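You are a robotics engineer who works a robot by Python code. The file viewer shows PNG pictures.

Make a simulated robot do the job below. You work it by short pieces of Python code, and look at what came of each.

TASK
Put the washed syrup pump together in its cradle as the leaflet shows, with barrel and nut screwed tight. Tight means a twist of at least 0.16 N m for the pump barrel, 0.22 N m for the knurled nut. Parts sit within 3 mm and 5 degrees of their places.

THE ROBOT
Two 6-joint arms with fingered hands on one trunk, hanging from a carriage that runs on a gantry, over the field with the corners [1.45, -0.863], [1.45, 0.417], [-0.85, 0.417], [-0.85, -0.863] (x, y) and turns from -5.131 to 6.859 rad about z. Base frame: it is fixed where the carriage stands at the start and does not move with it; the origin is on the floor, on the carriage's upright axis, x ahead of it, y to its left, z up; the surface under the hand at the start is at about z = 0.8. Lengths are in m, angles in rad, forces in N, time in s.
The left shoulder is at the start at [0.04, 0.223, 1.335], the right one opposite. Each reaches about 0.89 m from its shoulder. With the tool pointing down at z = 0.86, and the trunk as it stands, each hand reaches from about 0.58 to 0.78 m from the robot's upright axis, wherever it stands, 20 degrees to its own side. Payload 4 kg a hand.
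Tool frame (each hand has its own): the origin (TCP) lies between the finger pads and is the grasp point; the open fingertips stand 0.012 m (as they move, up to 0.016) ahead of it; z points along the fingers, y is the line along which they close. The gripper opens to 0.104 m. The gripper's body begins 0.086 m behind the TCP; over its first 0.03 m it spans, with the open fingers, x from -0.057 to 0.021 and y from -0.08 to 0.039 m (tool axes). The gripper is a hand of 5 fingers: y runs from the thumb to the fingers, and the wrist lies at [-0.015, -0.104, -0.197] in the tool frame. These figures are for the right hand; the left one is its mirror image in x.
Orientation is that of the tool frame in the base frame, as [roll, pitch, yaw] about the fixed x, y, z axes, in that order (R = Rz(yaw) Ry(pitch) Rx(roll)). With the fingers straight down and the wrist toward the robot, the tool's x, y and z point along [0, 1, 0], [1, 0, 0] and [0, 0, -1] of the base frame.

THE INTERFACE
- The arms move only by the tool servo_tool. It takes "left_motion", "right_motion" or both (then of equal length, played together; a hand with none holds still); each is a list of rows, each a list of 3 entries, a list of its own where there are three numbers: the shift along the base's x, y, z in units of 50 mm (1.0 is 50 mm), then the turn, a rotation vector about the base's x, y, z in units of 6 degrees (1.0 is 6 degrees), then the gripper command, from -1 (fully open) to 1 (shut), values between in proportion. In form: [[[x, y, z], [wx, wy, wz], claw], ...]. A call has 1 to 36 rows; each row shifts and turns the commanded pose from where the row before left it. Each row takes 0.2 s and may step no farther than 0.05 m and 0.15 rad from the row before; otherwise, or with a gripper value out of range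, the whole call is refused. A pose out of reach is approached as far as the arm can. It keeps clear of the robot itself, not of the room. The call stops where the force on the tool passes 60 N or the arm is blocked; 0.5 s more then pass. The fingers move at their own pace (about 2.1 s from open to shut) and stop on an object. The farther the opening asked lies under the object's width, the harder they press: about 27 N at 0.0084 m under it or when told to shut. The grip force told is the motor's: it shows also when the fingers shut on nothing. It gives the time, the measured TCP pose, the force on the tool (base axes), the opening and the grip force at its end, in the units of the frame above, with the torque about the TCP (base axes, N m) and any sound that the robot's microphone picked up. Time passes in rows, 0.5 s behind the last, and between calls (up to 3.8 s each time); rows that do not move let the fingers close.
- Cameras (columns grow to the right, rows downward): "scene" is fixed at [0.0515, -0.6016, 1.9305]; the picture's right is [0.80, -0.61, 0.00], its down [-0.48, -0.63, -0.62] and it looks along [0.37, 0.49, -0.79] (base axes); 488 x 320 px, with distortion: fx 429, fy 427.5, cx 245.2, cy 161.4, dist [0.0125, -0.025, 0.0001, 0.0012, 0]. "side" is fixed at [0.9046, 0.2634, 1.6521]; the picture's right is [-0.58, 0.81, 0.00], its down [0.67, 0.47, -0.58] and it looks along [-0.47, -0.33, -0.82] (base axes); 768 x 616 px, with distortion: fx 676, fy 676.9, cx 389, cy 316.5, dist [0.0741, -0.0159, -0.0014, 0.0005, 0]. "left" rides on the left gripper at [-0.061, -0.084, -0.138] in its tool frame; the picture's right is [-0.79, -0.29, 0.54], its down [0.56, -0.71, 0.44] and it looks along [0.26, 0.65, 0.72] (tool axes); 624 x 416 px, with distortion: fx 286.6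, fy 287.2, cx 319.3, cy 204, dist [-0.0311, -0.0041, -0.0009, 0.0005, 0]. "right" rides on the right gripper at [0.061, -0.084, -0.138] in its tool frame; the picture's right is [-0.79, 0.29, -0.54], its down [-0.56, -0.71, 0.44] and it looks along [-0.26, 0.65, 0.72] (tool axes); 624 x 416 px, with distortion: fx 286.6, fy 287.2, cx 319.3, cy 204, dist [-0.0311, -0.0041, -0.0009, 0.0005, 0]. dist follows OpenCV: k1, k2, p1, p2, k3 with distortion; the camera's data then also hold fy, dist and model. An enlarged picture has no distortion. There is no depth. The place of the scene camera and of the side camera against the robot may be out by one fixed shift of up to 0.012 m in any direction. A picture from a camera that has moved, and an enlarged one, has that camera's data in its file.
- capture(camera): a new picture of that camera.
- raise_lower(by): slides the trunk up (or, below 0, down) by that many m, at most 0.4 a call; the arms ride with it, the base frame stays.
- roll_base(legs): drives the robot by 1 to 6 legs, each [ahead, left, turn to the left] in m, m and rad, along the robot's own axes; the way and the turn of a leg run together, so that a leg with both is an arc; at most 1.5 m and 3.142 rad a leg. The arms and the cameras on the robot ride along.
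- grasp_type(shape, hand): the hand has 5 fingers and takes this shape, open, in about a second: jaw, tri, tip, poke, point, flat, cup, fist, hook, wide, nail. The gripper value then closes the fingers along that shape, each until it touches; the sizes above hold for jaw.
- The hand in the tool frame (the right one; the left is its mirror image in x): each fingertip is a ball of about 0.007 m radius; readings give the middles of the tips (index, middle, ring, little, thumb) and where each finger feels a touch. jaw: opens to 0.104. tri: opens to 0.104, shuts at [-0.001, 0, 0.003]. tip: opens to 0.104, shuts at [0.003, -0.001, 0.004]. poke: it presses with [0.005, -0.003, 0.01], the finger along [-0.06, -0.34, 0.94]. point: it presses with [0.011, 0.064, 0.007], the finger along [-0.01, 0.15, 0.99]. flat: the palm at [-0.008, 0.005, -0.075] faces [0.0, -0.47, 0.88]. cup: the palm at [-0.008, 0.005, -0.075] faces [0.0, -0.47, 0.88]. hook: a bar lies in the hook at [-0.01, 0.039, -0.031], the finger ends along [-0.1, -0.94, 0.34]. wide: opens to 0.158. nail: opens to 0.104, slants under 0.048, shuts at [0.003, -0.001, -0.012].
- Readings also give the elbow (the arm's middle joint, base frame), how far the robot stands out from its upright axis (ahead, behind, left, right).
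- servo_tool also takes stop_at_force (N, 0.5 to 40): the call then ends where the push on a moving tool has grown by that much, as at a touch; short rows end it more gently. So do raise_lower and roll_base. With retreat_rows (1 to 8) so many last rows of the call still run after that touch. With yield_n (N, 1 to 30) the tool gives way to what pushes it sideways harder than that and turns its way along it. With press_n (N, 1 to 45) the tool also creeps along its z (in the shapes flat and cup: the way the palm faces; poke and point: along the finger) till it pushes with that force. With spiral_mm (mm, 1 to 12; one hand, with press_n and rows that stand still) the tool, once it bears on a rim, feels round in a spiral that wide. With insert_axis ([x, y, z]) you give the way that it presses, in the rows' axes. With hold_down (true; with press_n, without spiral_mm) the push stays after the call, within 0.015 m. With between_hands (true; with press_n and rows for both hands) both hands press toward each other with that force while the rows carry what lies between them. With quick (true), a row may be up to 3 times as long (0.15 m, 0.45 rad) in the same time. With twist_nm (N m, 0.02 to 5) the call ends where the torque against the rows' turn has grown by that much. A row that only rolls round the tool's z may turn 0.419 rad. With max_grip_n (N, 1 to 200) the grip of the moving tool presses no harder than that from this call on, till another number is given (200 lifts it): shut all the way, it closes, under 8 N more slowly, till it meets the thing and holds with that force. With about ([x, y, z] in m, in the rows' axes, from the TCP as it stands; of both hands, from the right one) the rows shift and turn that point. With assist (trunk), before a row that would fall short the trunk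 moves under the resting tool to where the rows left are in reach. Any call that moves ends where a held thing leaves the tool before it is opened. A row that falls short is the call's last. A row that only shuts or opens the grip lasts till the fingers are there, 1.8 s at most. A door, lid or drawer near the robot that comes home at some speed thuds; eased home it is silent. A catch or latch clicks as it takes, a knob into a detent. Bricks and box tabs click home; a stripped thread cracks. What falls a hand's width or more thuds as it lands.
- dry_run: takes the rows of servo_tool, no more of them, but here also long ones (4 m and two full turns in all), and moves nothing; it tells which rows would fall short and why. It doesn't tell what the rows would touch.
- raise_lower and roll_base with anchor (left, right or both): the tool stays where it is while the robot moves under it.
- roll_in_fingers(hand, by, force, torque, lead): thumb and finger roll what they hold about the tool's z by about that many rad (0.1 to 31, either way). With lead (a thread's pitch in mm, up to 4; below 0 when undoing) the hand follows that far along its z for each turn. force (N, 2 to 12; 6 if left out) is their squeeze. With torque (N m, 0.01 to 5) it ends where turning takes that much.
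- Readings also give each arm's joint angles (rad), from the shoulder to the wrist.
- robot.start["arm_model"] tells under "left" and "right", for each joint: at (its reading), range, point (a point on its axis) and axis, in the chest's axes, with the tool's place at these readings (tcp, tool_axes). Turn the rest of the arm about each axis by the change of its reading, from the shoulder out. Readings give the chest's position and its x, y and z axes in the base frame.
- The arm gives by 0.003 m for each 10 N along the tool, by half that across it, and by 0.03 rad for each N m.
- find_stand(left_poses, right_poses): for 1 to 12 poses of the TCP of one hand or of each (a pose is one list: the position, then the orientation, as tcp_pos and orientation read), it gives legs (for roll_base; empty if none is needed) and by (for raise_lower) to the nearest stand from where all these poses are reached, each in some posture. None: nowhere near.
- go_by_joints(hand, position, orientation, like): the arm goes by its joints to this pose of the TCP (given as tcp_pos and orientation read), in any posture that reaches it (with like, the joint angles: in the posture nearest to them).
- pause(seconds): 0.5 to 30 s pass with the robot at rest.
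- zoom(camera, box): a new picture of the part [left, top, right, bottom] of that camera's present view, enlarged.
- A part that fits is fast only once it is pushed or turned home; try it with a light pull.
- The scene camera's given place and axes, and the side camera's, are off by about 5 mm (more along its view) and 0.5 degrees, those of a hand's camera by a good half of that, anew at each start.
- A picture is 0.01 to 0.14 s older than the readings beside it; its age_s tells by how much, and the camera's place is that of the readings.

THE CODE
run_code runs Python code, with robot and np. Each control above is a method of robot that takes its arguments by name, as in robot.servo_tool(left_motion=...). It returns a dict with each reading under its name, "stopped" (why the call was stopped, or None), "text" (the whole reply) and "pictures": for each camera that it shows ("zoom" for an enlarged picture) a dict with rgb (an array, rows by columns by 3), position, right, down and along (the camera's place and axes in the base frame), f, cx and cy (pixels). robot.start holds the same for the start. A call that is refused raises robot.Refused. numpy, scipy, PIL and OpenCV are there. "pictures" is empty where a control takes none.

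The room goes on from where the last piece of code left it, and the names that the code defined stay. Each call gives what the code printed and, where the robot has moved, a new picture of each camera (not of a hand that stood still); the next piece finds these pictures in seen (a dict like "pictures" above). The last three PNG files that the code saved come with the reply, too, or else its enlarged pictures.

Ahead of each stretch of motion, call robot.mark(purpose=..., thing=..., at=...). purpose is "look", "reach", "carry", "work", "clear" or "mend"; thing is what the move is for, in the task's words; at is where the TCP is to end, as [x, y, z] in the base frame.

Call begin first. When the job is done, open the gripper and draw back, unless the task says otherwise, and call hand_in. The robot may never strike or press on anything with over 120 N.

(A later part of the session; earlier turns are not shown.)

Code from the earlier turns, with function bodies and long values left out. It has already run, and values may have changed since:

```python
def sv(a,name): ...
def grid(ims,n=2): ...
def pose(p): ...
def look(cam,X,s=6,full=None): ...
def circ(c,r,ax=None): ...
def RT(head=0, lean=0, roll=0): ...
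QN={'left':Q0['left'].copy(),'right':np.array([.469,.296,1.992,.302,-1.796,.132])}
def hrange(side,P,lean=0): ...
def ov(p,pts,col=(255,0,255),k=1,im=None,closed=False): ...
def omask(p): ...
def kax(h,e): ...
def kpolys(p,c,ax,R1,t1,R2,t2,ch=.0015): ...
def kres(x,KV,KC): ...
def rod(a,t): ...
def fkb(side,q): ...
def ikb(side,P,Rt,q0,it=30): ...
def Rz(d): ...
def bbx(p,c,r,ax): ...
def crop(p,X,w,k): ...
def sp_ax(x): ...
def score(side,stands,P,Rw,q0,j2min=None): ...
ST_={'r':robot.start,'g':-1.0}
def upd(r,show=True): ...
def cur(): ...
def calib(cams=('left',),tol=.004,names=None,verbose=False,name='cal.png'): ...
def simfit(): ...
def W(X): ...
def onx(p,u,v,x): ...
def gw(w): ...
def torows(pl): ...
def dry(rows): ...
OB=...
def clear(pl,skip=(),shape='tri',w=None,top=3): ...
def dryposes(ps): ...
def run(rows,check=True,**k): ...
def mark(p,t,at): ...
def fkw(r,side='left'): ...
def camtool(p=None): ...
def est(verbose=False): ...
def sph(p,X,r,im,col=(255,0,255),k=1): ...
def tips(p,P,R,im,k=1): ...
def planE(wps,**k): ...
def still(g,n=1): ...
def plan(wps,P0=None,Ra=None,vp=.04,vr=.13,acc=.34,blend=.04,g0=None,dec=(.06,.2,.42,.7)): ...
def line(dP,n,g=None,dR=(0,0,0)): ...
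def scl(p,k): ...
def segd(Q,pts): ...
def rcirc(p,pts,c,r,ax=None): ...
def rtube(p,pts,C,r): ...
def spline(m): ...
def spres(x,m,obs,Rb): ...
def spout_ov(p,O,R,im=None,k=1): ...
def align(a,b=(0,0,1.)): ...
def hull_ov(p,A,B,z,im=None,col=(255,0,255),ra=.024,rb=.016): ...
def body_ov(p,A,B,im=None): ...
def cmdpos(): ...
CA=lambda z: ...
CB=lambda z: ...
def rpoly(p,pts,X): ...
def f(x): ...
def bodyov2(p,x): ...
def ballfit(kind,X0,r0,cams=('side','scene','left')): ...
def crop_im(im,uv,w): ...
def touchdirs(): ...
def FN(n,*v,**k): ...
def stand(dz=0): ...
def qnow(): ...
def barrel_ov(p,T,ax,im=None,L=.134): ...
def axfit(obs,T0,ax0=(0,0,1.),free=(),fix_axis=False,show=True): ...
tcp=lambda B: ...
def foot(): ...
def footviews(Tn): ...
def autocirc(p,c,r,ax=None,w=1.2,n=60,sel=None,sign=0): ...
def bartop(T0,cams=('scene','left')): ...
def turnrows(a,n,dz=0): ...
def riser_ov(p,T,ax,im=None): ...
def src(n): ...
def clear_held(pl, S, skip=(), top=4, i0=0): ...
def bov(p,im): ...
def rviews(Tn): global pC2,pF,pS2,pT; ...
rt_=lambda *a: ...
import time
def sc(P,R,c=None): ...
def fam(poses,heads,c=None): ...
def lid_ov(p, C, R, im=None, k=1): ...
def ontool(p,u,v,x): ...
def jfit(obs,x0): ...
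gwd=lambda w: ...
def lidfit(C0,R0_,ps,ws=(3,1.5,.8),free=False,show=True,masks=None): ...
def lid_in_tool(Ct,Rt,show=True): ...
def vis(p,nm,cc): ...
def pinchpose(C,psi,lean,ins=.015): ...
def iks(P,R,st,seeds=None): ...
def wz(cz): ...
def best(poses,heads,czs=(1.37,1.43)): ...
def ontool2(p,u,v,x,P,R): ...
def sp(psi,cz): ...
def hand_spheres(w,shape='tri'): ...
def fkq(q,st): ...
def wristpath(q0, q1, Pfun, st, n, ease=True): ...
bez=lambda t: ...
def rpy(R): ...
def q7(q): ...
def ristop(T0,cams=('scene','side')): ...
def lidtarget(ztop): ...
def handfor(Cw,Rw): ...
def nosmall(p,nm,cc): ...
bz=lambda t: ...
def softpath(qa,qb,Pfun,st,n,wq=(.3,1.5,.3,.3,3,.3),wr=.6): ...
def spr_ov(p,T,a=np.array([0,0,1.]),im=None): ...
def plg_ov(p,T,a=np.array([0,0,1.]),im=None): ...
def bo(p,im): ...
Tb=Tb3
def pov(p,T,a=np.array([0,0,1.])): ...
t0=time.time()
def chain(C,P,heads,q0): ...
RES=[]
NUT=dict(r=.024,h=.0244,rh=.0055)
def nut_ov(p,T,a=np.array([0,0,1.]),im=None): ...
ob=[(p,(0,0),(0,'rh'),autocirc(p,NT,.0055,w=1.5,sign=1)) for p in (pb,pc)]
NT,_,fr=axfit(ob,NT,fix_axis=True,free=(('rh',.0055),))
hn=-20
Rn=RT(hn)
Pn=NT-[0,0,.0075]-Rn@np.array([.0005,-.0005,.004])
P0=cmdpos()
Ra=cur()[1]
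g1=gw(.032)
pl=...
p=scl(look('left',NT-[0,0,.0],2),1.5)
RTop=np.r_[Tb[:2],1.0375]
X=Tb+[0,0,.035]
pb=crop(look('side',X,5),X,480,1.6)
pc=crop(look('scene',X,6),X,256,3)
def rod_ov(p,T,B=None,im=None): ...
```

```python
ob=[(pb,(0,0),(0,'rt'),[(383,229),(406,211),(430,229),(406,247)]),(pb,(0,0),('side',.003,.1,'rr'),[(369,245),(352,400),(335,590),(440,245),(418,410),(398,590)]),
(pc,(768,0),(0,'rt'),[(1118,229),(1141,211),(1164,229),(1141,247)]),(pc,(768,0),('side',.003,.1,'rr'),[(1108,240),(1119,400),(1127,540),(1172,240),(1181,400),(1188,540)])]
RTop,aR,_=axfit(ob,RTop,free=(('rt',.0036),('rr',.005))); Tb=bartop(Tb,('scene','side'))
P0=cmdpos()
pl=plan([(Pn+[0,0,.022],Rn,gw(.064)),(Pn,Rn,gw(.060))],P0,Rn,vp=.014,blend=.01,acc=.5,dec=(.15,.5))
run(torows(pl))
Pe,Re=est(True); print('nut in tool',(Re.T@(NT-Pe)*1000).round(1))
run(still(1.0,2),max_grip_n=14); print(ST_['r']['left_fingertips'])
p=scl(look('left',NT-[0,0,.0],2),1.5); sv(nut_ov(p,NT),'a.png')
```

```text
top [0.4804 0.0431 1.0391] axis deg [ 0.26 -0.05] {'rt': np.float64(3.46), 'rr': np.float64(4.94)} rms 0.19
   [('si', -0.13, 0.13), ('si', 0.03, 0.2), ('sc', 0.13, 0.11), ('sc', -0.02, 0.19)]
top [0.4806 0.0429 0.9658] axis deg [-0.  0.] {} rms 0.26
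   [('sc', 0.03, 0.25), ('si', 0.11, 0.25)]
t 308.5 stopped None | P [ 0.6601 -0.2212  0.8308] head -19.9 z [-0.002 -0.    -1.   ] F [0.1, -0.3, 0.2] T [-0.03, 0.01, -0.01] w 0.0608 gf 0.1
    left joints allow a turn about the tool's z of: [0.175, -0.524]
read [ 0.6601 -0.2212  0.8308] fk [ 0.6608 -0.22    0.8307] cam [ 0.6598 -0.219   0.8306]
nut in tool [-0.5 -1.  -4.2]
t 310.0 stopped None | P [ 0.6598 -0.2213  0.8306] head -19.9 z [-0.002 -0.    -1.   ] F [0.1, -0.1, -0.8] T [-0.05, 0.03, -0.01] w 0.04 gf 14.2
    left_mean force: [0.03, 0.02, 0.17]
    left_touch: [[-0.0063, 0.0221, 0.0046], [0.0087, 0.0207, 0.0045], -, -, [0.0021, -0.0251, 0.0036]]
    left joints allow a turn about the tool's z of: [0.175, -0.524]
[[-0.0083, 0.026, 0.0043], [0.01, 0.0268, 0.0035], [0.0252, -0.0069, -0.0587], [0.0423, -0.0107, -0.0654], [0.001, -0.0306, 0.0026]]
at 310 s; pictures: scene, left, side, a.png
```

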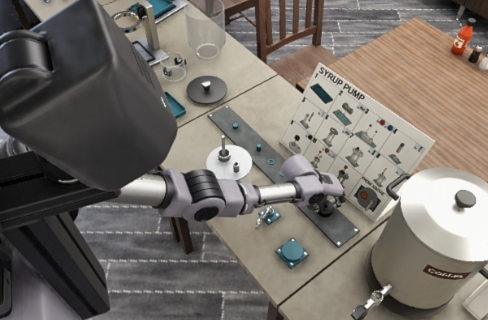

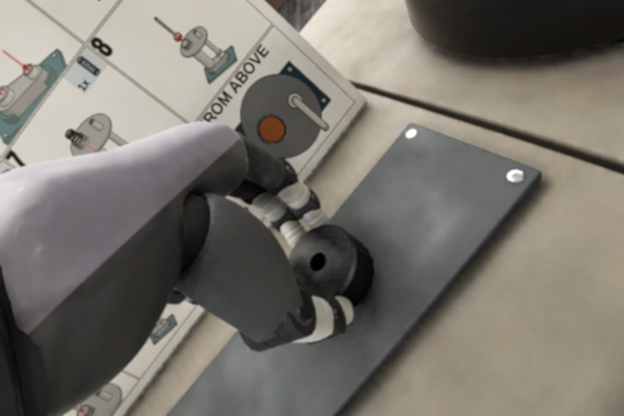

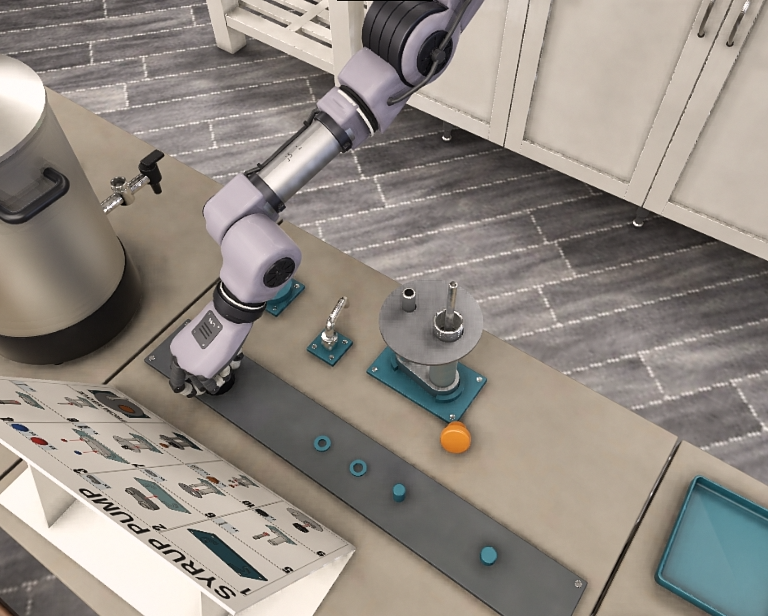

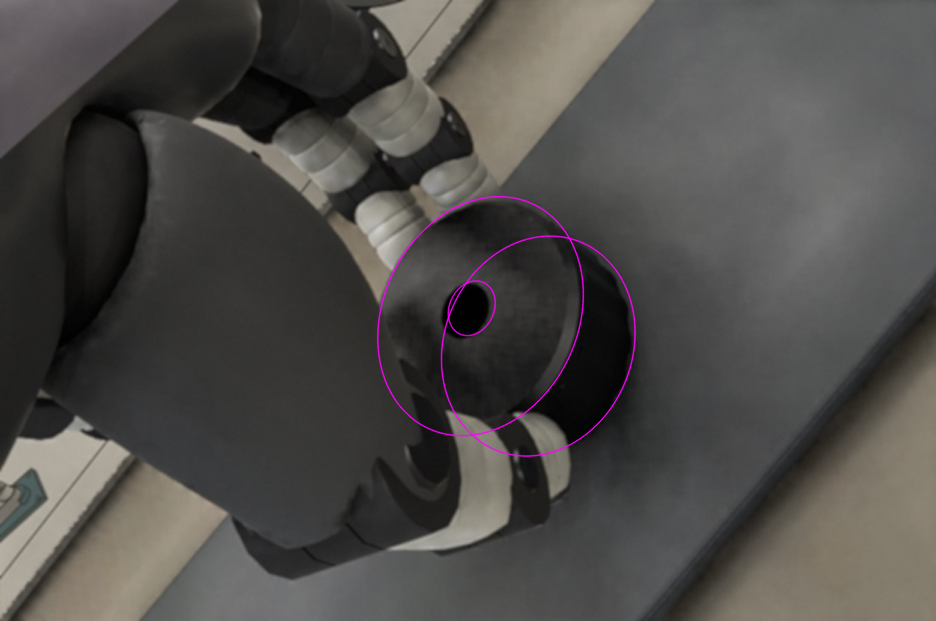

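```python
mark('carry','knurled nut',[.48,.043,.975])
upd(robot.raise_lower(by=.056)); print(stand())
OB.pop('nut')
P0=cmdpos(); Rh=RT(60); Nt=np.array([.0005,-.0015,-.004])
PHn=np.r_[(RTop-Rh@Nt)[:2],1.068]
SN=np.array([[.014*np.cos(t),.014*np.sin(t),.0105,.0102] for t in np.linspace(0,6.28,17)]+[[0,0,.0105,.0102]])
pl=plan([(np.array([.58,-.09,1.06]),RT(15)),(PHn+[.022,-.028,.008],RT(50)),(PHn,Rh)],P0,Rn,vp=.036,blend=.06,acc=.25,dec=(.04,.12,.28,.5,.75))
print(len(pl)-1,clear(pl,w=.046,top=3),clear_held(pl,SN))
run(torows(pl)); print(ST_['r']['left_joint angles'])
calib(('left',),name=None)
Pe,Re=est(True); T0=Pe+Re@Nt
pa=scl(look('left',T0-[0,0,.015],3),1.5); X=T0-[0,0,.025]; pb=crop(look('side',X,6),X,416,1.5); pc=crop(look('scene',X,6),X,208,3)
sv(rod_ov(pa,RTop,im=nut_ov(pa,T0)),'a.png'); sv(grid([rod_ov(pb,RTop,im=nut_ov(pb,T0)),rod_ov(pc,RTop,im=nut_ov(pc,T0))],2),'b.png')
```

```text
t 311.2 stopped None | P [ 0.6586 -0.2209  0.8863] head -19.9 z [-0.002 -0.    -1.   ] F [0.9, 0.5, 0.7] T [-0.02, -0.02, -0.03] w 0.0393 gf 13.7
    left_touch: [[-0.0063, 0.0212, 0.0044], [0.0097, 0.0213, 0.0042], -, -, [0.0007, -0.025, 0.0031]]
[-0.078, -0.2891, np.float64(-18.293630149146423), 1.4497]
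17 [('rod', np.float64(29.2), 14), ('leaflet', np.float64(37.2), 0), ('rack', np.float64(65.5), 0)] [('rod', np.float64(10.2), 16), ('leaflet', np.float64(48.7), 0), ('rack', np.float64(56.3), 0), ('table', np.float64(64.3), 0)]
t 315.0 stopped None | P [0.4814 0.0462 1.0664] head 59.9 z [-0.002 -0.002 -1.   ] F [0.5, 0.0, -0.6] T [-0.04, -0.02, 0.0] w 0.0392 gf 13.8
    left_touch: [[-0.0062, 0.0212, 0.0044], [0.0086, 0.0209, 0.0041], -, -, [0.0016, -0.0252, 0.0029]]
    left joints allow a turn about the tool's z of: [1.222, -0.349]
[0.101, 0.438, 0.0, 1.869, -0.195, -1.822, 1.286]
le c1 [-0.7 -0.2]; le c2 [-0.6 -0.2]; le p3 [-0.7 -0.4]; le p4 [-0.7 -0.3]; le r3 [0.1 0.6]; le r4 [-0.4  0.9]; 
resid mm rms 0.11 [('r3', 'scene', None, np.float64(0.51)), ('r3', 'left', ('left', 94), np.float64(0.37)), ('r4', 'left', ('left', 94), np.float64(0.3)), ('c4', 'left', ('left', 3), np.float64(0.27)), ('r1', 'left', ('left', 3), np.float64(0.26))]
read [0.4814 0.0462 1.0664] fk [0.482  0.044  1.0675] cam [0.4818 0.0448 1.066 ]
at 315 s; pictures: scene, right, left, side, a.png, b.png
```

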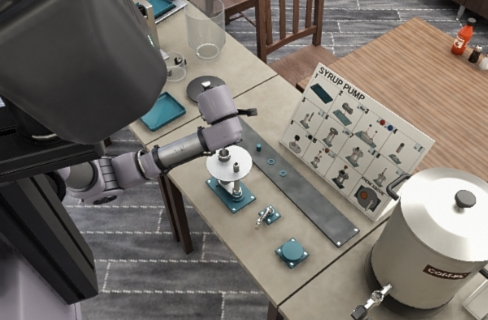

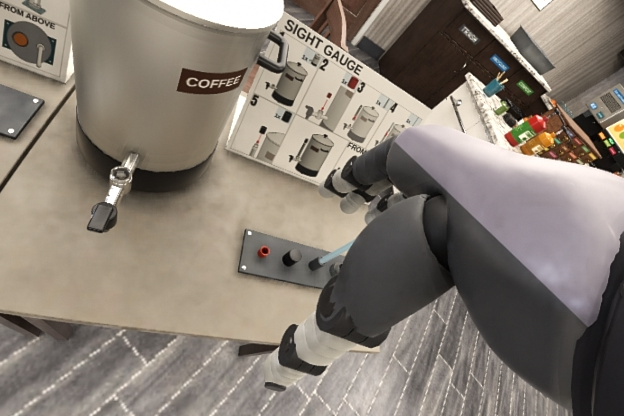

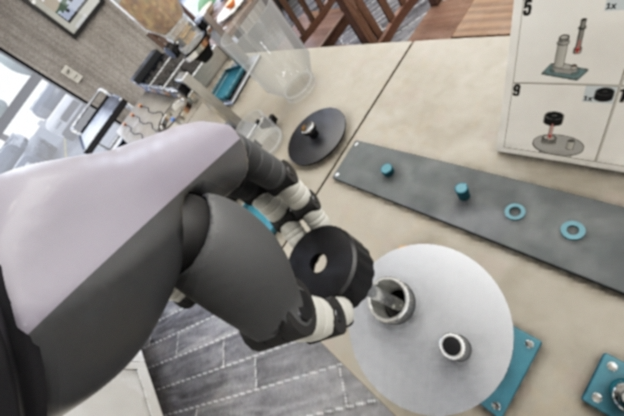

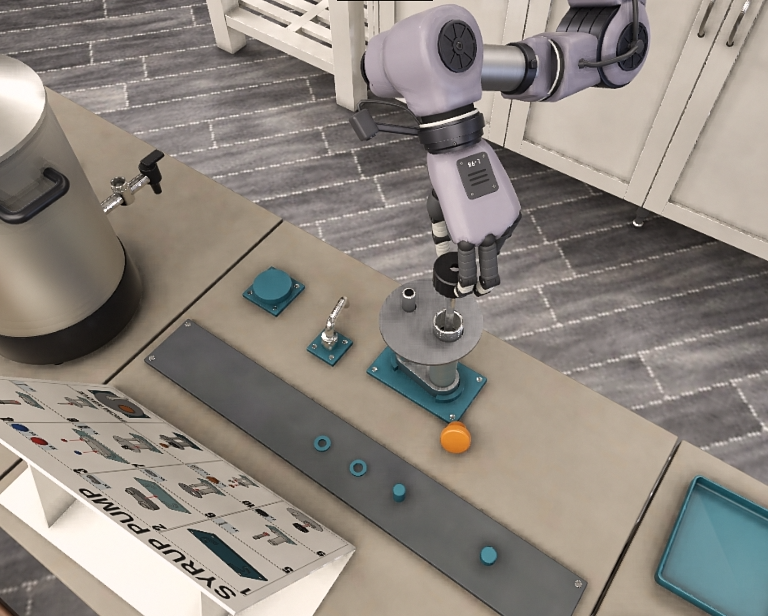

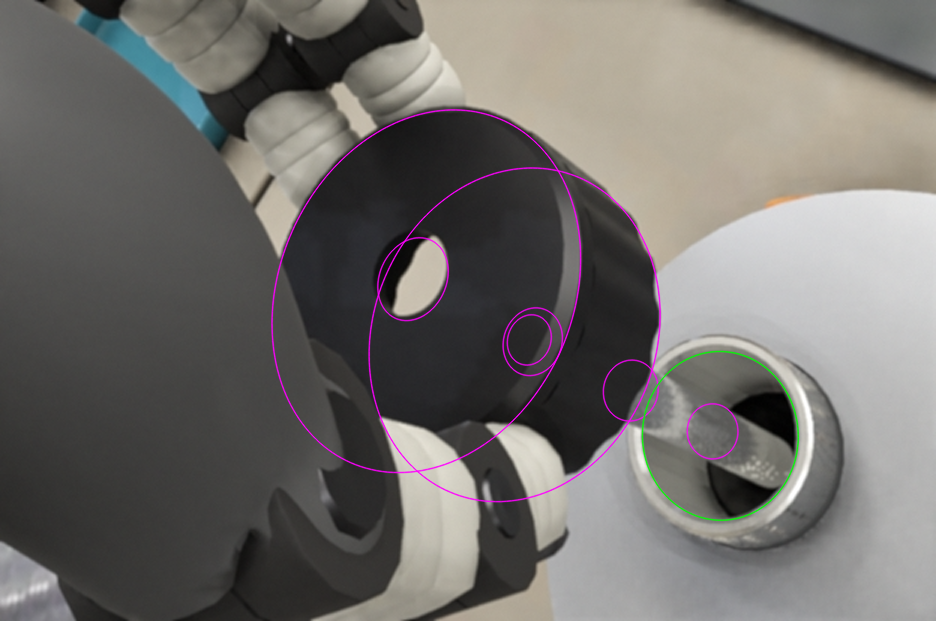

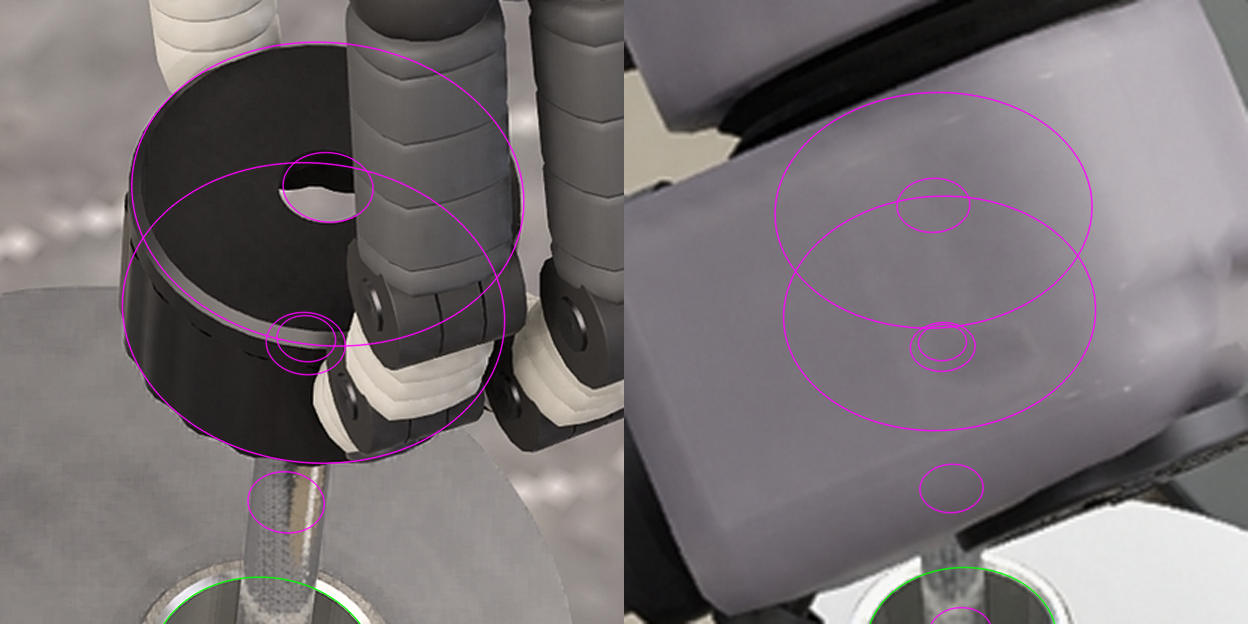

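```python
obs=[(pa,(0,0),(0,.0056),[(447,262),(436,237),(415,230),(388,248),(374,282),(380,310),(400,318),(430,306)]),
(pa,(0,0),(0,'rf'),[(550,180),(562,225),(560,290),(540,350),(505,395)]),(pa,(0,0),(.0012,'ro'),[(283,255),(310,190),(370,133),(450,106),(500,113),(575,215),(579,280),(555,360)]),
(pa,(0,0),('h','rb'),[(610,190),(640,222),(658,275),(660,330),(645,400),(575,472)]),
(pb,(0,0),(0,.0056),[(279,187),(295,212),(325,222),(300,155),(330,150)]),(pb,(0,0),(0,'rf'),[(142,190),(160,255),(220,308),(320,333)]),
(pb,(0,0),(.0012,'ro'),[(131,180),(160,98),(230,55),(320,42),(165,280),(230,326),(320,347)]),(pb,(0,0),('h','rb'),[(125,340),(185,432),(260,460),(320,463),(390,458)])]
T,a,fr=axfit(obs,T0,free=(('rf',.0225),('ro',.0237),('h',.0244),('rb',.0243)))
Tb=bartop(Tb,('side','left'))
print('hole-rod',((T-RTop)*1000).round(1),'rod-barrel',((RTop-Tb)*1000).round(1)); print('in tool',(Re.T@(T-Pe)*1000).round(1),np.degrees(Re.T@a).round(2)); print(cmdpos()-Pe)
```

```text
top [0.4812 0.0438 1.0708] axis deg [0.36 0.49] {'rf': np.float64(22.57), 'ro': np.float64(24.1), 'h': np.float64(25.19), 'rb': np.float64(24.16)} rms 0.3
   [('le', 0.21, 0.25), ('le', -0.15, 0.12), ('le', -0.03, 0.19), ('le', -0.02, 0.32), ('si', 0.09, 0.05), ('si', 0.37, 0.32), ('si', 0.07, 0.26), ('si', 0.06, 0.43)]
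top [0.4809 0.043  0.966 ] axis deg [-0.  0.] {} rms 0.31
   [('si', 0.06, 0.24), ('le', 0.15, 0.35)]
hole-rod [ 0.8  0.7 31.6] rod-barrel [-0.5  0.1 73.1]
in tool [ 0.  -1.1 -4.8] [  0.02   0.46 -57.29]
[-0.0005 -0.0005  0.002 ]
at 315 s; pictures: scene, side, 1578_zoom.png, 1580_zoom.png
```

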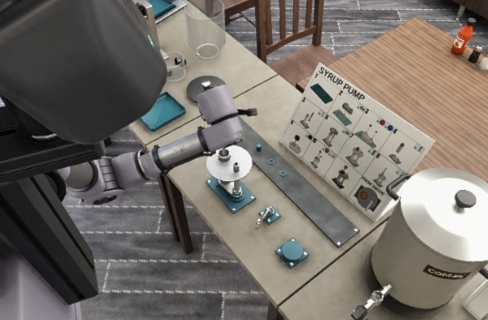

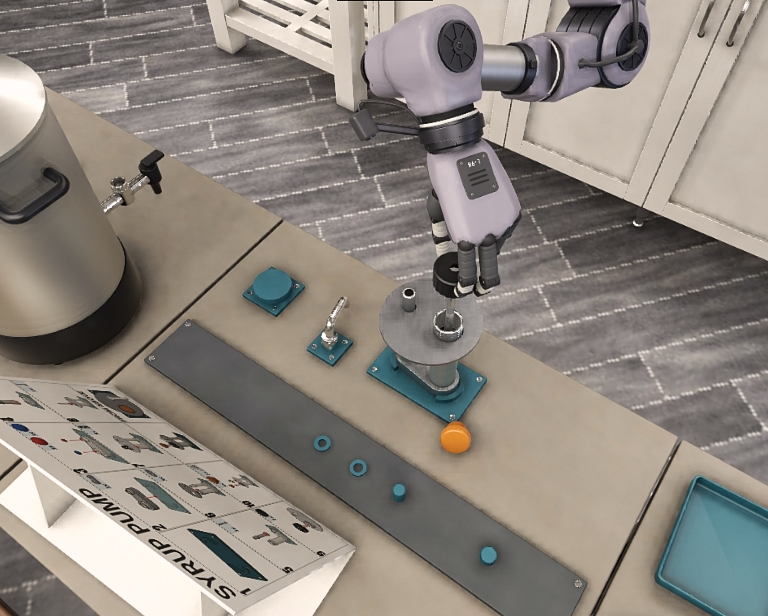

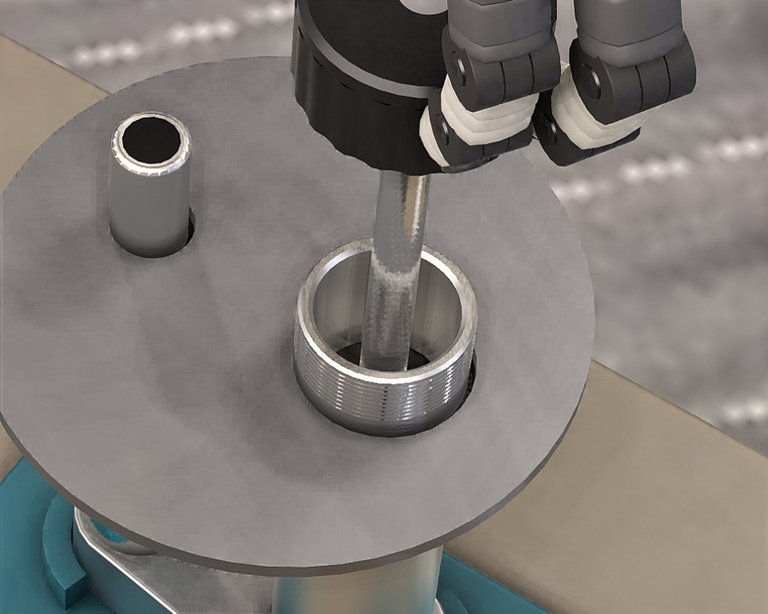

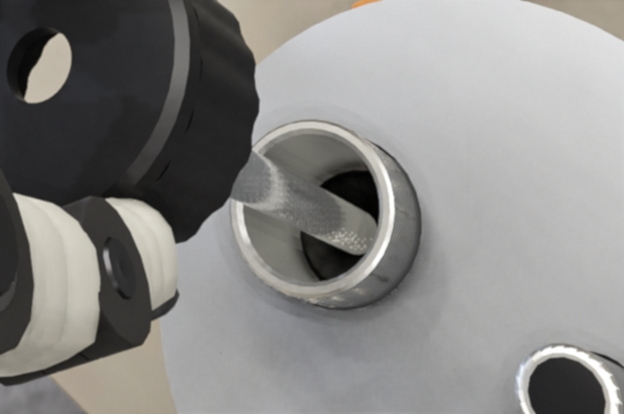

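```python
Nt=np.array([0,-.0011,-.0048]); P0=cmdpos(); R92=RT(92)
sh=(Rh@Nt-R92@Nt)*[1,1,0]
rows=line([-.0005,-.0004,-.006],2)+line([0,0,-.016],4)+line([0,0,-.014],5)
rest=-(T[2]-.0248-(.9662+.003))+.036
rows+=line(sh+[.0003,0,rest],9,dR=(0,0,np.radians(32)))
run(rows,stop_at_force=2.5); print(ST_['r']['left_joint angles'])
calib(('left',),name=None)
Pe,Re=est(True); T0=Pe+Re@Nt
pa=scl(look('left',T0-[0,0,.015],3),1.5); X=T0-[0,0,.02]; pb=crop(look('side',X,6),X,416,1.5); pc=crop(look('scene',X,6),X,208,3)
def bo2(p,im): return ov(p,circ(np.r_[Tb[:2],.9487],.0185),(0,255,0),1,im,True)
sv(bo2(pa,nut_ov(pa,T0)),'a.png'); sv(grid([bo2(pb,nut_ov(pb,T0)),bo2(pc,nut_ov(pc,T0))],2),'b.png'); print((T0-Tb)*1000)
```

```text
t 319.5 stopped None | P [0.4801 0.0428 0.9933] head 91.9 z [ 0.001 -0.002 -1.   ] F [-0.7, 0.2, -0.9] T [0.02, -0.03, 0.0] w 0.0382 gf 13.8
    left_touch: [[-0.0053, 0.0221, 0.0038], [0.0092, 0.0212, 0.0051], -, -, [0.0011, -0.0252, 0.0031]]
    left joints allow a turn about the tool's z of: [3.84, -0.175]
[0.23, 0.291, 0.0, 1.489, -0.356, -1.885, 1.745]
le c1 [-0.5 -0.5]; 
resid mm rms 0.11 [('r3', 'scene', None, np.float64(0.51)), ('r3', 'left', ('left', 94), np.float64(0.36)), ('r4', 'left', ('left', 94), np.float64(0.29)), ('c4', 'left', ('left', 3), np.float64(0.27)), ('r1', 'left', ('left', 3), np.float64(0.27))]
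read [0.4801 0.0428 0.9933] fk [0.4805 0.0431 0.9933] cam [0.4806 0.0446 0.9911]
[-0.1935  0.4241 29.8981]
at 319 s; pictures: scene, left, side, a.png, b.png
```

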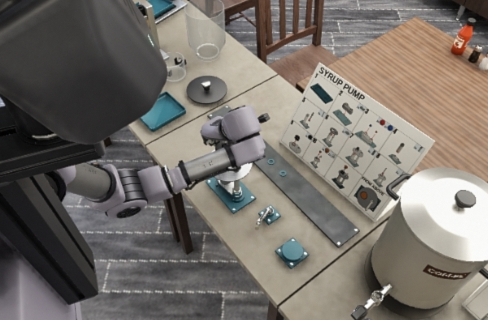

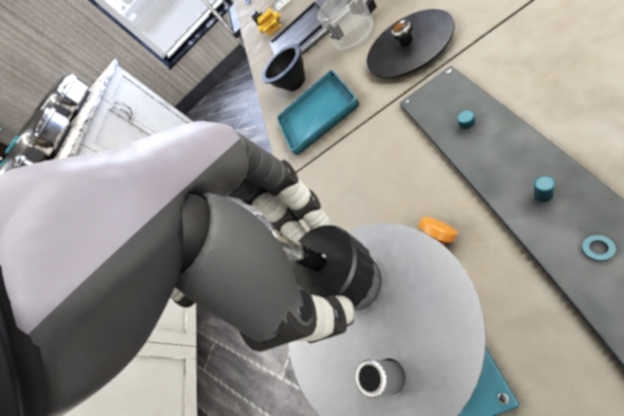

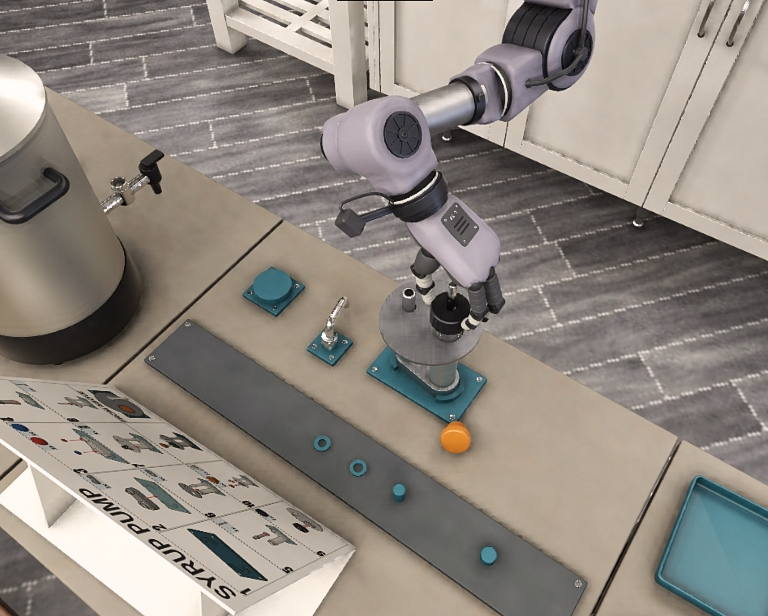

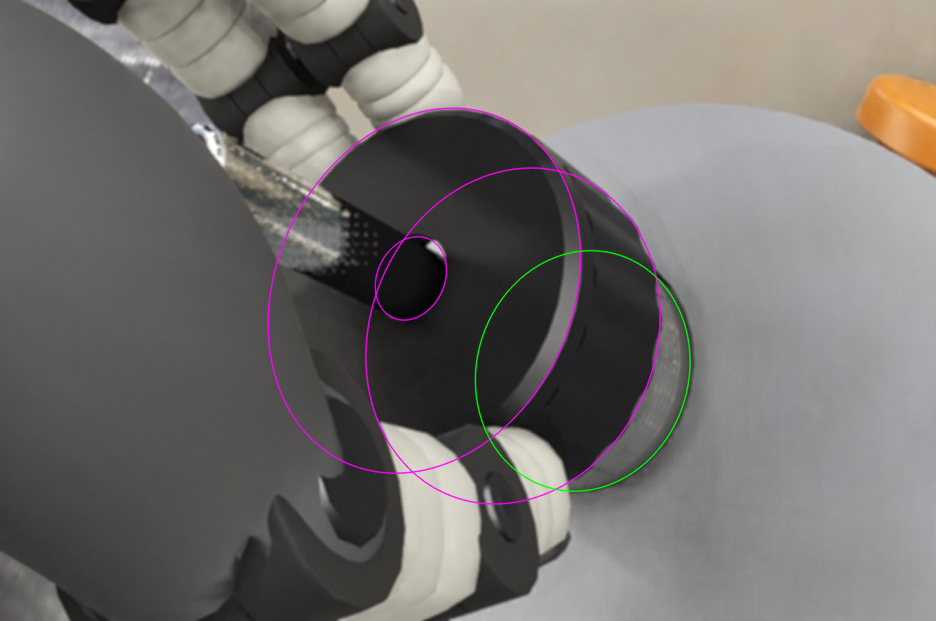

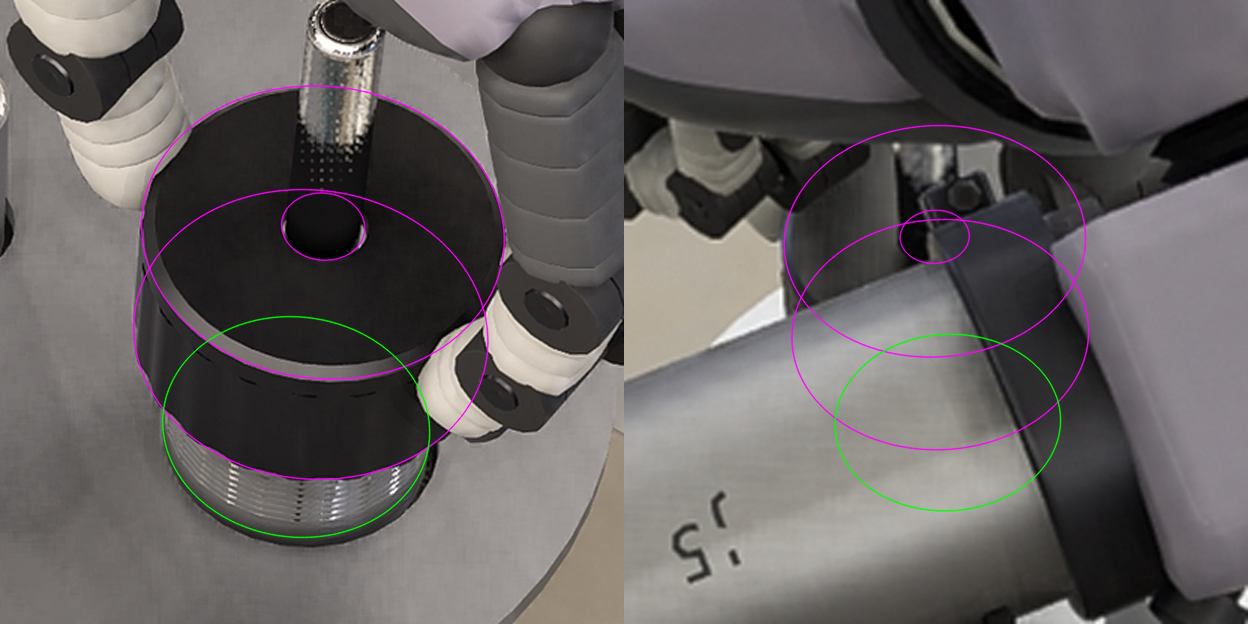

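```python
run(line([0,-.0003,-.003],2)+line([0,0,-.019],12),stop_at_force=3.5)
def nutviews(Nt_=None):
    global pa,pb,pc,T0,Pe,Re
    Pe,Re=est(True); T0=Pe+Re@(Nt if Nt_ is None else Nt_)
    pa=scl(look('left',T0-[0,0,.015],3),1.5); X=T0-[0,0,.015]; pb=crop(look('side',X,6),X,416,1.5); pc=crop(look('scene',X,6),X,208,3)
    sv(nut_ov(pa,T0),'a.png'); sv(grid([nut_ov(pb,T0),nut_ov(pc,T0)],2),'b.png'); print('nut top',T0,((T0-Tb)*1000).round(1))
nutviews()
```

```text
t 323.0 stopped stopped in row 14 (left hand): the force on the tool changed by as much as was asked; the commanded pose now lies on the row's line, as far along as the tool got | P [0.4795 0.0419 0.9725] head 91.8 z [ 0.003 -0.    -1.   ] F [-0.6, -0.7, 1.2] T [0.04, -0.03, 0.05] w 0.0382 gf 13.6
    left_touch: [[-0.0055, 0.0212, 0.0044], [0.0089, 0.0208, 0.0039], -, -, [0.0003, -0.0248, 0.0027]]
    left joints allow a turn about the tool's z of: [3.84, -0.349]
    stopped in row 14 (left hand): the force on the tool changed by as much as was asked; the commanded pose now lies on the row's line, as far along as the tool got
read [0.4795 0.0419 0.9725] fk [0.4808 0.0432 0.9743] cam [0.481  0.0432 0.9729]
nut top [0.4805 0.0417 0.978 ] [-0.4 -1.4 12. ]
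at 323 s; pictures: scene, left, side, a.png, b.png
```

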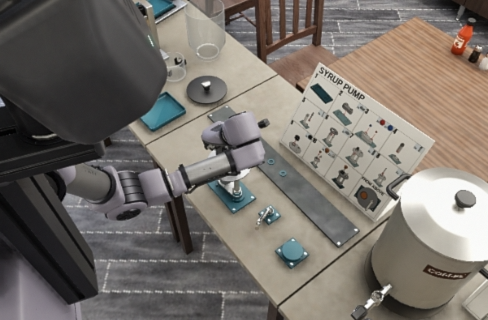

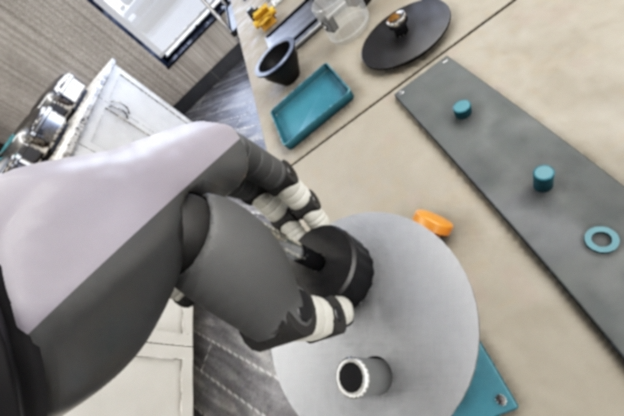

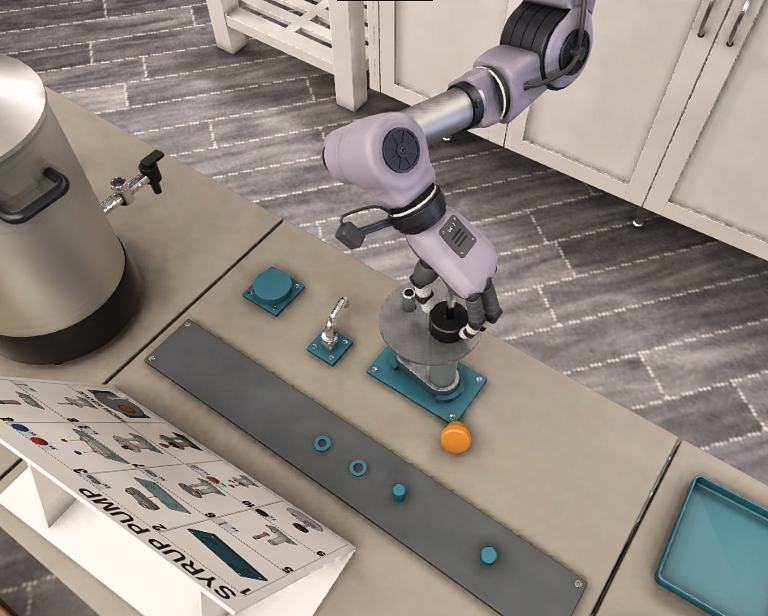

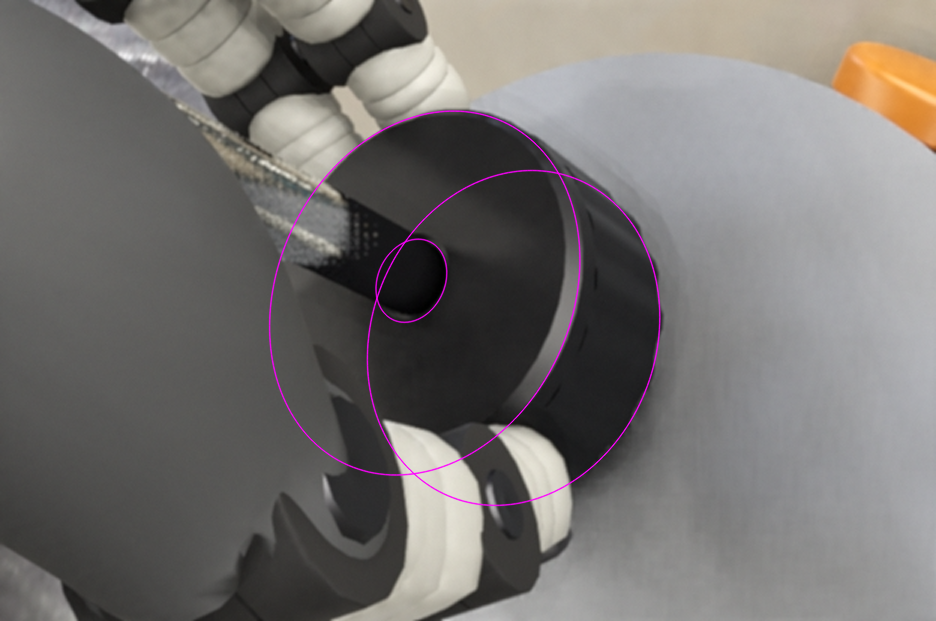

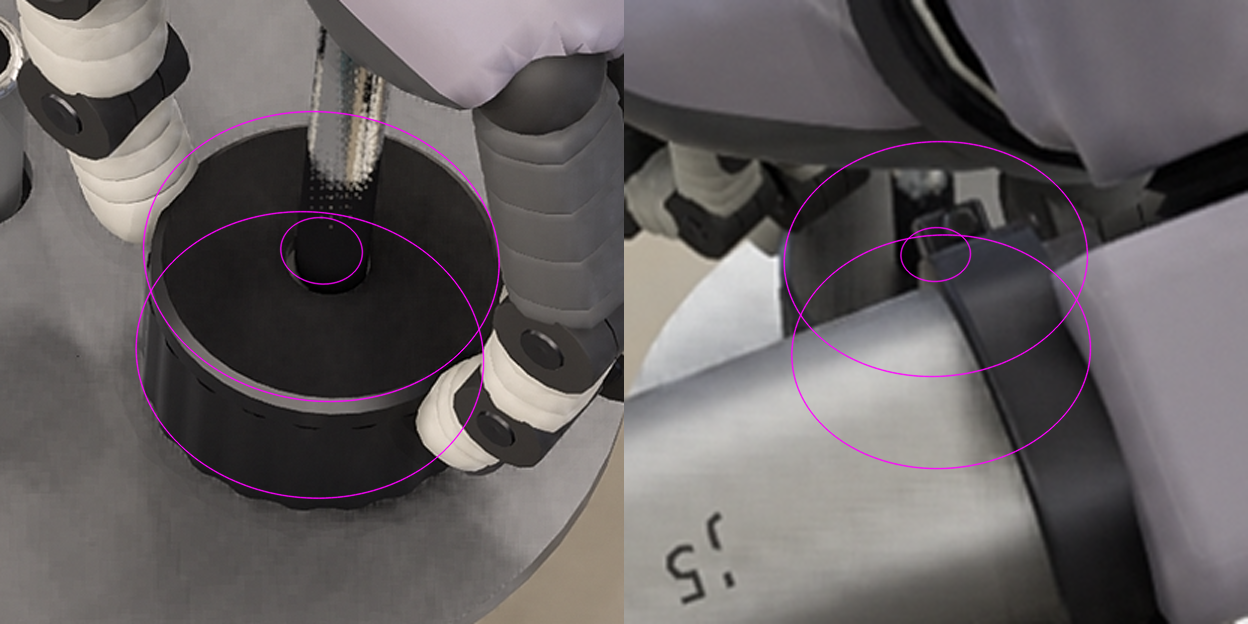

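```python
def nutfit(T0,ps,show=True):
    T=np.array(T0)
    for w in (2.5,1.2,.7):
        ob=[]
        for p in ps:
            o,_=pose(p); v=(o-T)[:2]; v/=np.linalg.norm(v)
            far=lambda dX,nn: dX[:2]@v<-.004
            near=lambda dX,nn: dX[:2]@v>.010
            q=autocirc(p,T-[0,0,.0012],.0241,w=w,sel=far,sign=1); 
            if len(q)>3: ob.append((p,(0,0),(.0012,.0241),q))
            q=autocirc(p,T,.02257,w=w*.7,sel=near,sign=1)
            if len(q)>3: ob.append((p,(0,0),(0,.02257),q))
        T,_,_=axfit(ob,T,fix_axis=True,show=show and w==.7)
    return T
Tn=nutfit(T0+[0,.001,-.001],[pa,pb])
Pc=cmdpos(); Rc=cur()[1]; print('cmd centre',Pc+Rc@Nt,'barrel',Tb)
def head(R=None):
    R=cur()[1] if R is None else R; return np.degrees(np.arctan2(R[1,1],R[0,1]))
def stroke_rows(h0,h1,step=.135,dz=0):
    a_=np.radians(h0-h1); n=int(np.ceil(abs(a_)/step))+1; w=np.ones(n); w[0]=w[-1]=.5; w/=w.sum()
    return [line([0,0,dz*x],1,dR=(0,0,-a_*x))[0] for x in w]
rows=stroke_rows(92,-48); print(len(rows),dry(rows))
print(clear([(np.r_[Tb[:2],.9685],RT(h_),gw(.060)) for h_ in range(-48,93,5)],skip=('pump',),top=3))
mark('work','knurled nut',[.4807,.043,.969])
r=run(rows,about=(Rc@Nt*[1,1,0]).tolist(),twist_nm=.14,press_n=3); print(r['text'][:260])
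nutviews(); Tn=nutfit(Tn,[pa,pb,pc])
```

```text
top [0.4802 0.0431 0.9763] axis deg [-0.  0.] {} rms 0.28
   [('le', -0.05, 0.3), ('le', -0.15, 0.17), ('si', -0.25, 0.26), ('si', -0.11, 0.18)]
cmd centre [0.4808 0.0421 0.977 ] barrel [0.4809 0.043  0.966 ]
20 every row is in reach
[('riserP', np.float64(6.1), 27), ('rod', np.float64(6.4), 0), ('lidP', np.float64(8.7), 0)]
t 327.4 stopped None | P [0.482  0.042  0.9726] head -48.2 z [ 0.002 -0.003 -1.   ] F [0.8, 2.9, 2.3] T [-0.01, -0.01, 0.04] w 0.0382 gf 14.1
    left_touch: [[-0.0051, 0.0204, 0.0045], [0.0098, 0.0216, 0.0042], -, -, [0.0015, -0.0252, 0.0025]]
    left joints allow a turn about the tool's z of: [1.396, -2.793]
clock: 327.4
left_tcp_pos: [0.482, 0.042, 0.9726]
left_orientation: [3.138, 0.001, 0.73]
left_force: [0.8, 2.9, 2.3]
left_torque: [-0.01, -0.01, 0.04]
left_width: 0.0382
left_finger_force: 14.1
left_shape: tri
left_fingertips: [[-0.0075, 0.0249, 0.0048], [0.00
read [0.482  0.042  0.9726] fk [0.4818 0.0403 0.9735] cam [0.4805 0.0423 0.9714]
nut top [0.4807 0.0424 0.9773] [-0.2 -0.6 11.3]
top [0.4806 0.0434 0.9757] axis deg [0. 0.] {} rms 0.31
   [('le', -0.02, 0.37), ('le', -0.08, 0.3), ('si', -0.06, 0.35), ('si', -0.11, 0.22), ('sc', -0.16, 0.14), ('sc', -0.28, 0.06)]
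at 327 s; pictures: scene, left, side, a.png, b.png
```

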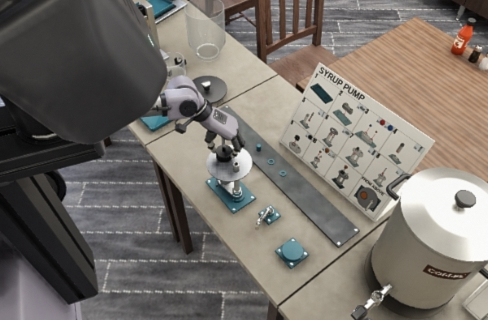

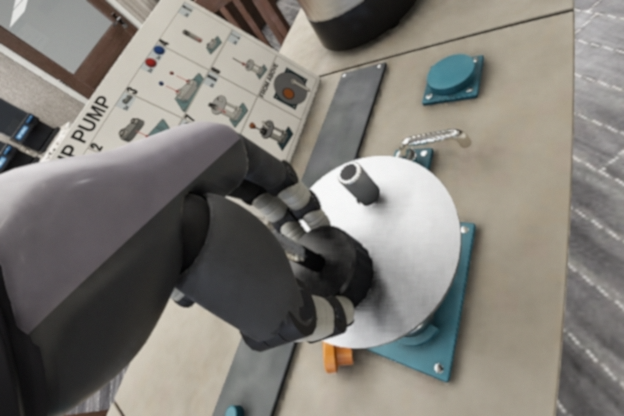

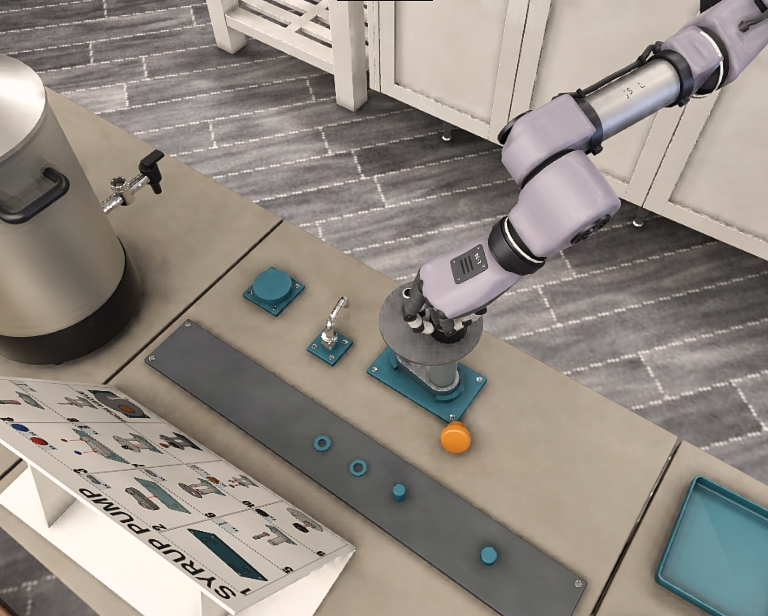

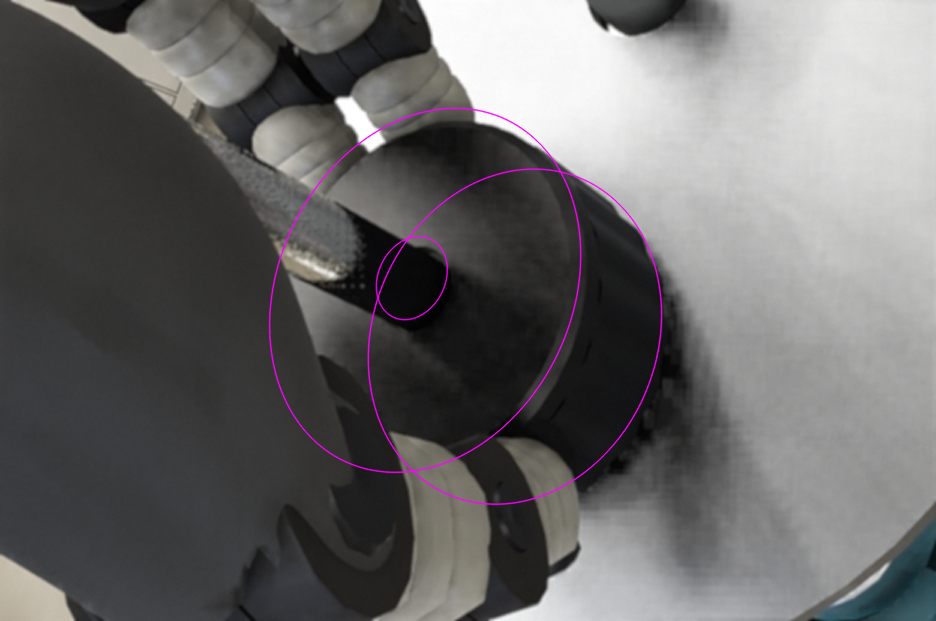

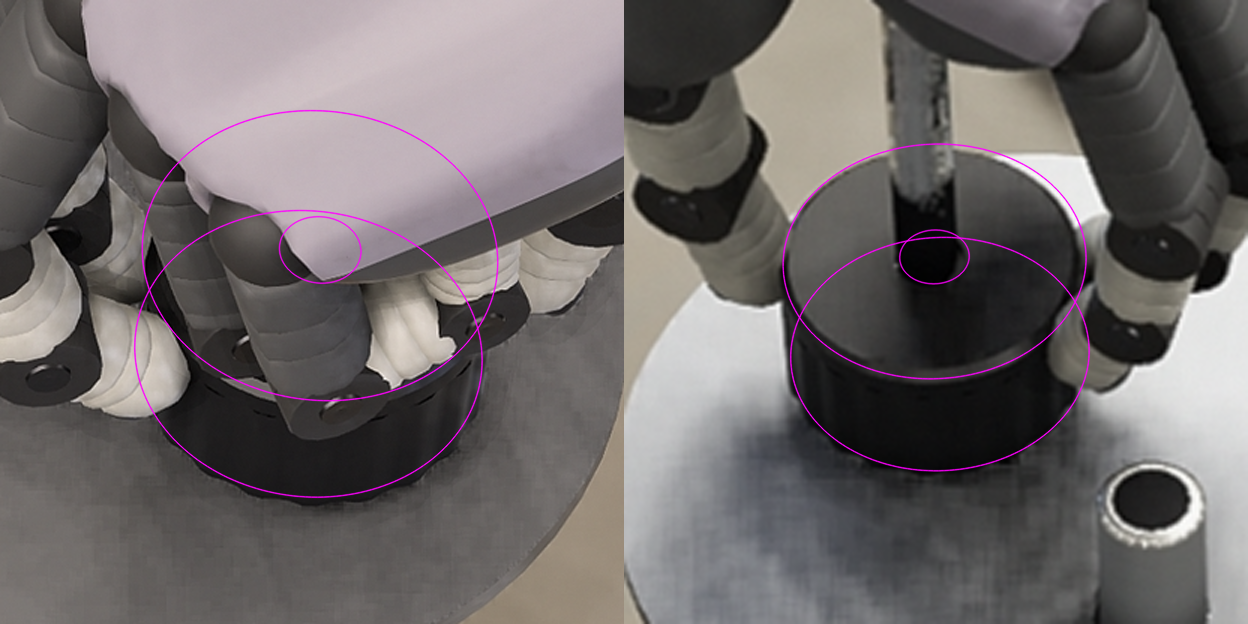

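```python
CAX=np.array([.4807,.0429,0]); go=gw(.059)
def regrip(h1,ztop,grip=14):
    P,R=cmdpos(),cur()[1]; h0=head(); a_=np.radians(h1-h0); n=int(np.ceil(abs(a_)/.33))+1; w=np.ones(n); w[0]=w[-1]=.5; w/=w.sum()
    tgt=np.r_[(CAX-RT(h1)@Nt)[:2],ztop-.0038]
    rows=still(go,1)+[line([0,0,0],1,g=go,dR=(0,0,a_*x))[0] for x in w]+line(tgt-P,1,g=go)+still(1.0,1)
    return run(rows,max_grip_n=grip)
def stroke(h1,tw=.14,step=.135,press=3):
    R=cur()[1]; return run(stroke_rows(head(),h1,step),about=(R@Nt*[1,1,0]).tolist(),twist_nm=tw,press_n=press)
regrip(92,Tn[2]); r=stroke(-48)
nutviews(); Tn=nutfit(Tn-[0,0,.0006],[pa,pb,pc]); print(cmdpos()+cur()[1]@Nt)
```

```text
t 332.3 stopped None | P [0.4811 0.0434 0.9703] head 92.0 z [ 0.005  0.003 -1.   ] F [-0.8, -0.9, -0.5] T [0.01, -0.03, -0.01] w 0.0406 gf 14.5
    left_touch: [[-0.0076, 0.0208, 0.0036], [0.0085, 0.0209, 0.0038], -, -, [-0.0014, -0.025, 0.0031]]
    left joints allow a turn about the tool's z of: [3.84, -0.349]
t 336.7 stopped None | P [0.4809 0.0403 0.9707] head -47.7 z [ 0.002 -0.006 -1.   ] F [-1.6, 0.1, 4.0] T [0.0, 0.0, 0.06] w 0.0385 gf 13.9
    left_touch: [[-0.0068, 0.0206, 0.0036], [0.0083, 0.02, 0.0045], -, -, [0.0, -0.025, 0.0025]]
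    left joints allow a turn about the tool's z of: [1.396, -2.793]
read [0.4809 0.0403 0.9707] fk [0.4818 0.041  0.9707] cam [0.4814 0.0427 0.9704]
nut top [0.4806 0.0422 0.9754] [-0.2 -0.9  9.4]
top [0.4809 0.0433 0.975 ] axis deg [ 0. -0.] {} rms 0.33
   [('le', 0.0, 0.29), ('le', -0.08, 0.32), ('si', 0.0, 0.41), ('si', -0.02, 0.29), ('sc', -0.12, 0.28), ('sc', -0.14, 0.32)]
[0.481  0.0423 0.974 ]
at 337 s; pictures: scene, side, a.png, b.png
```

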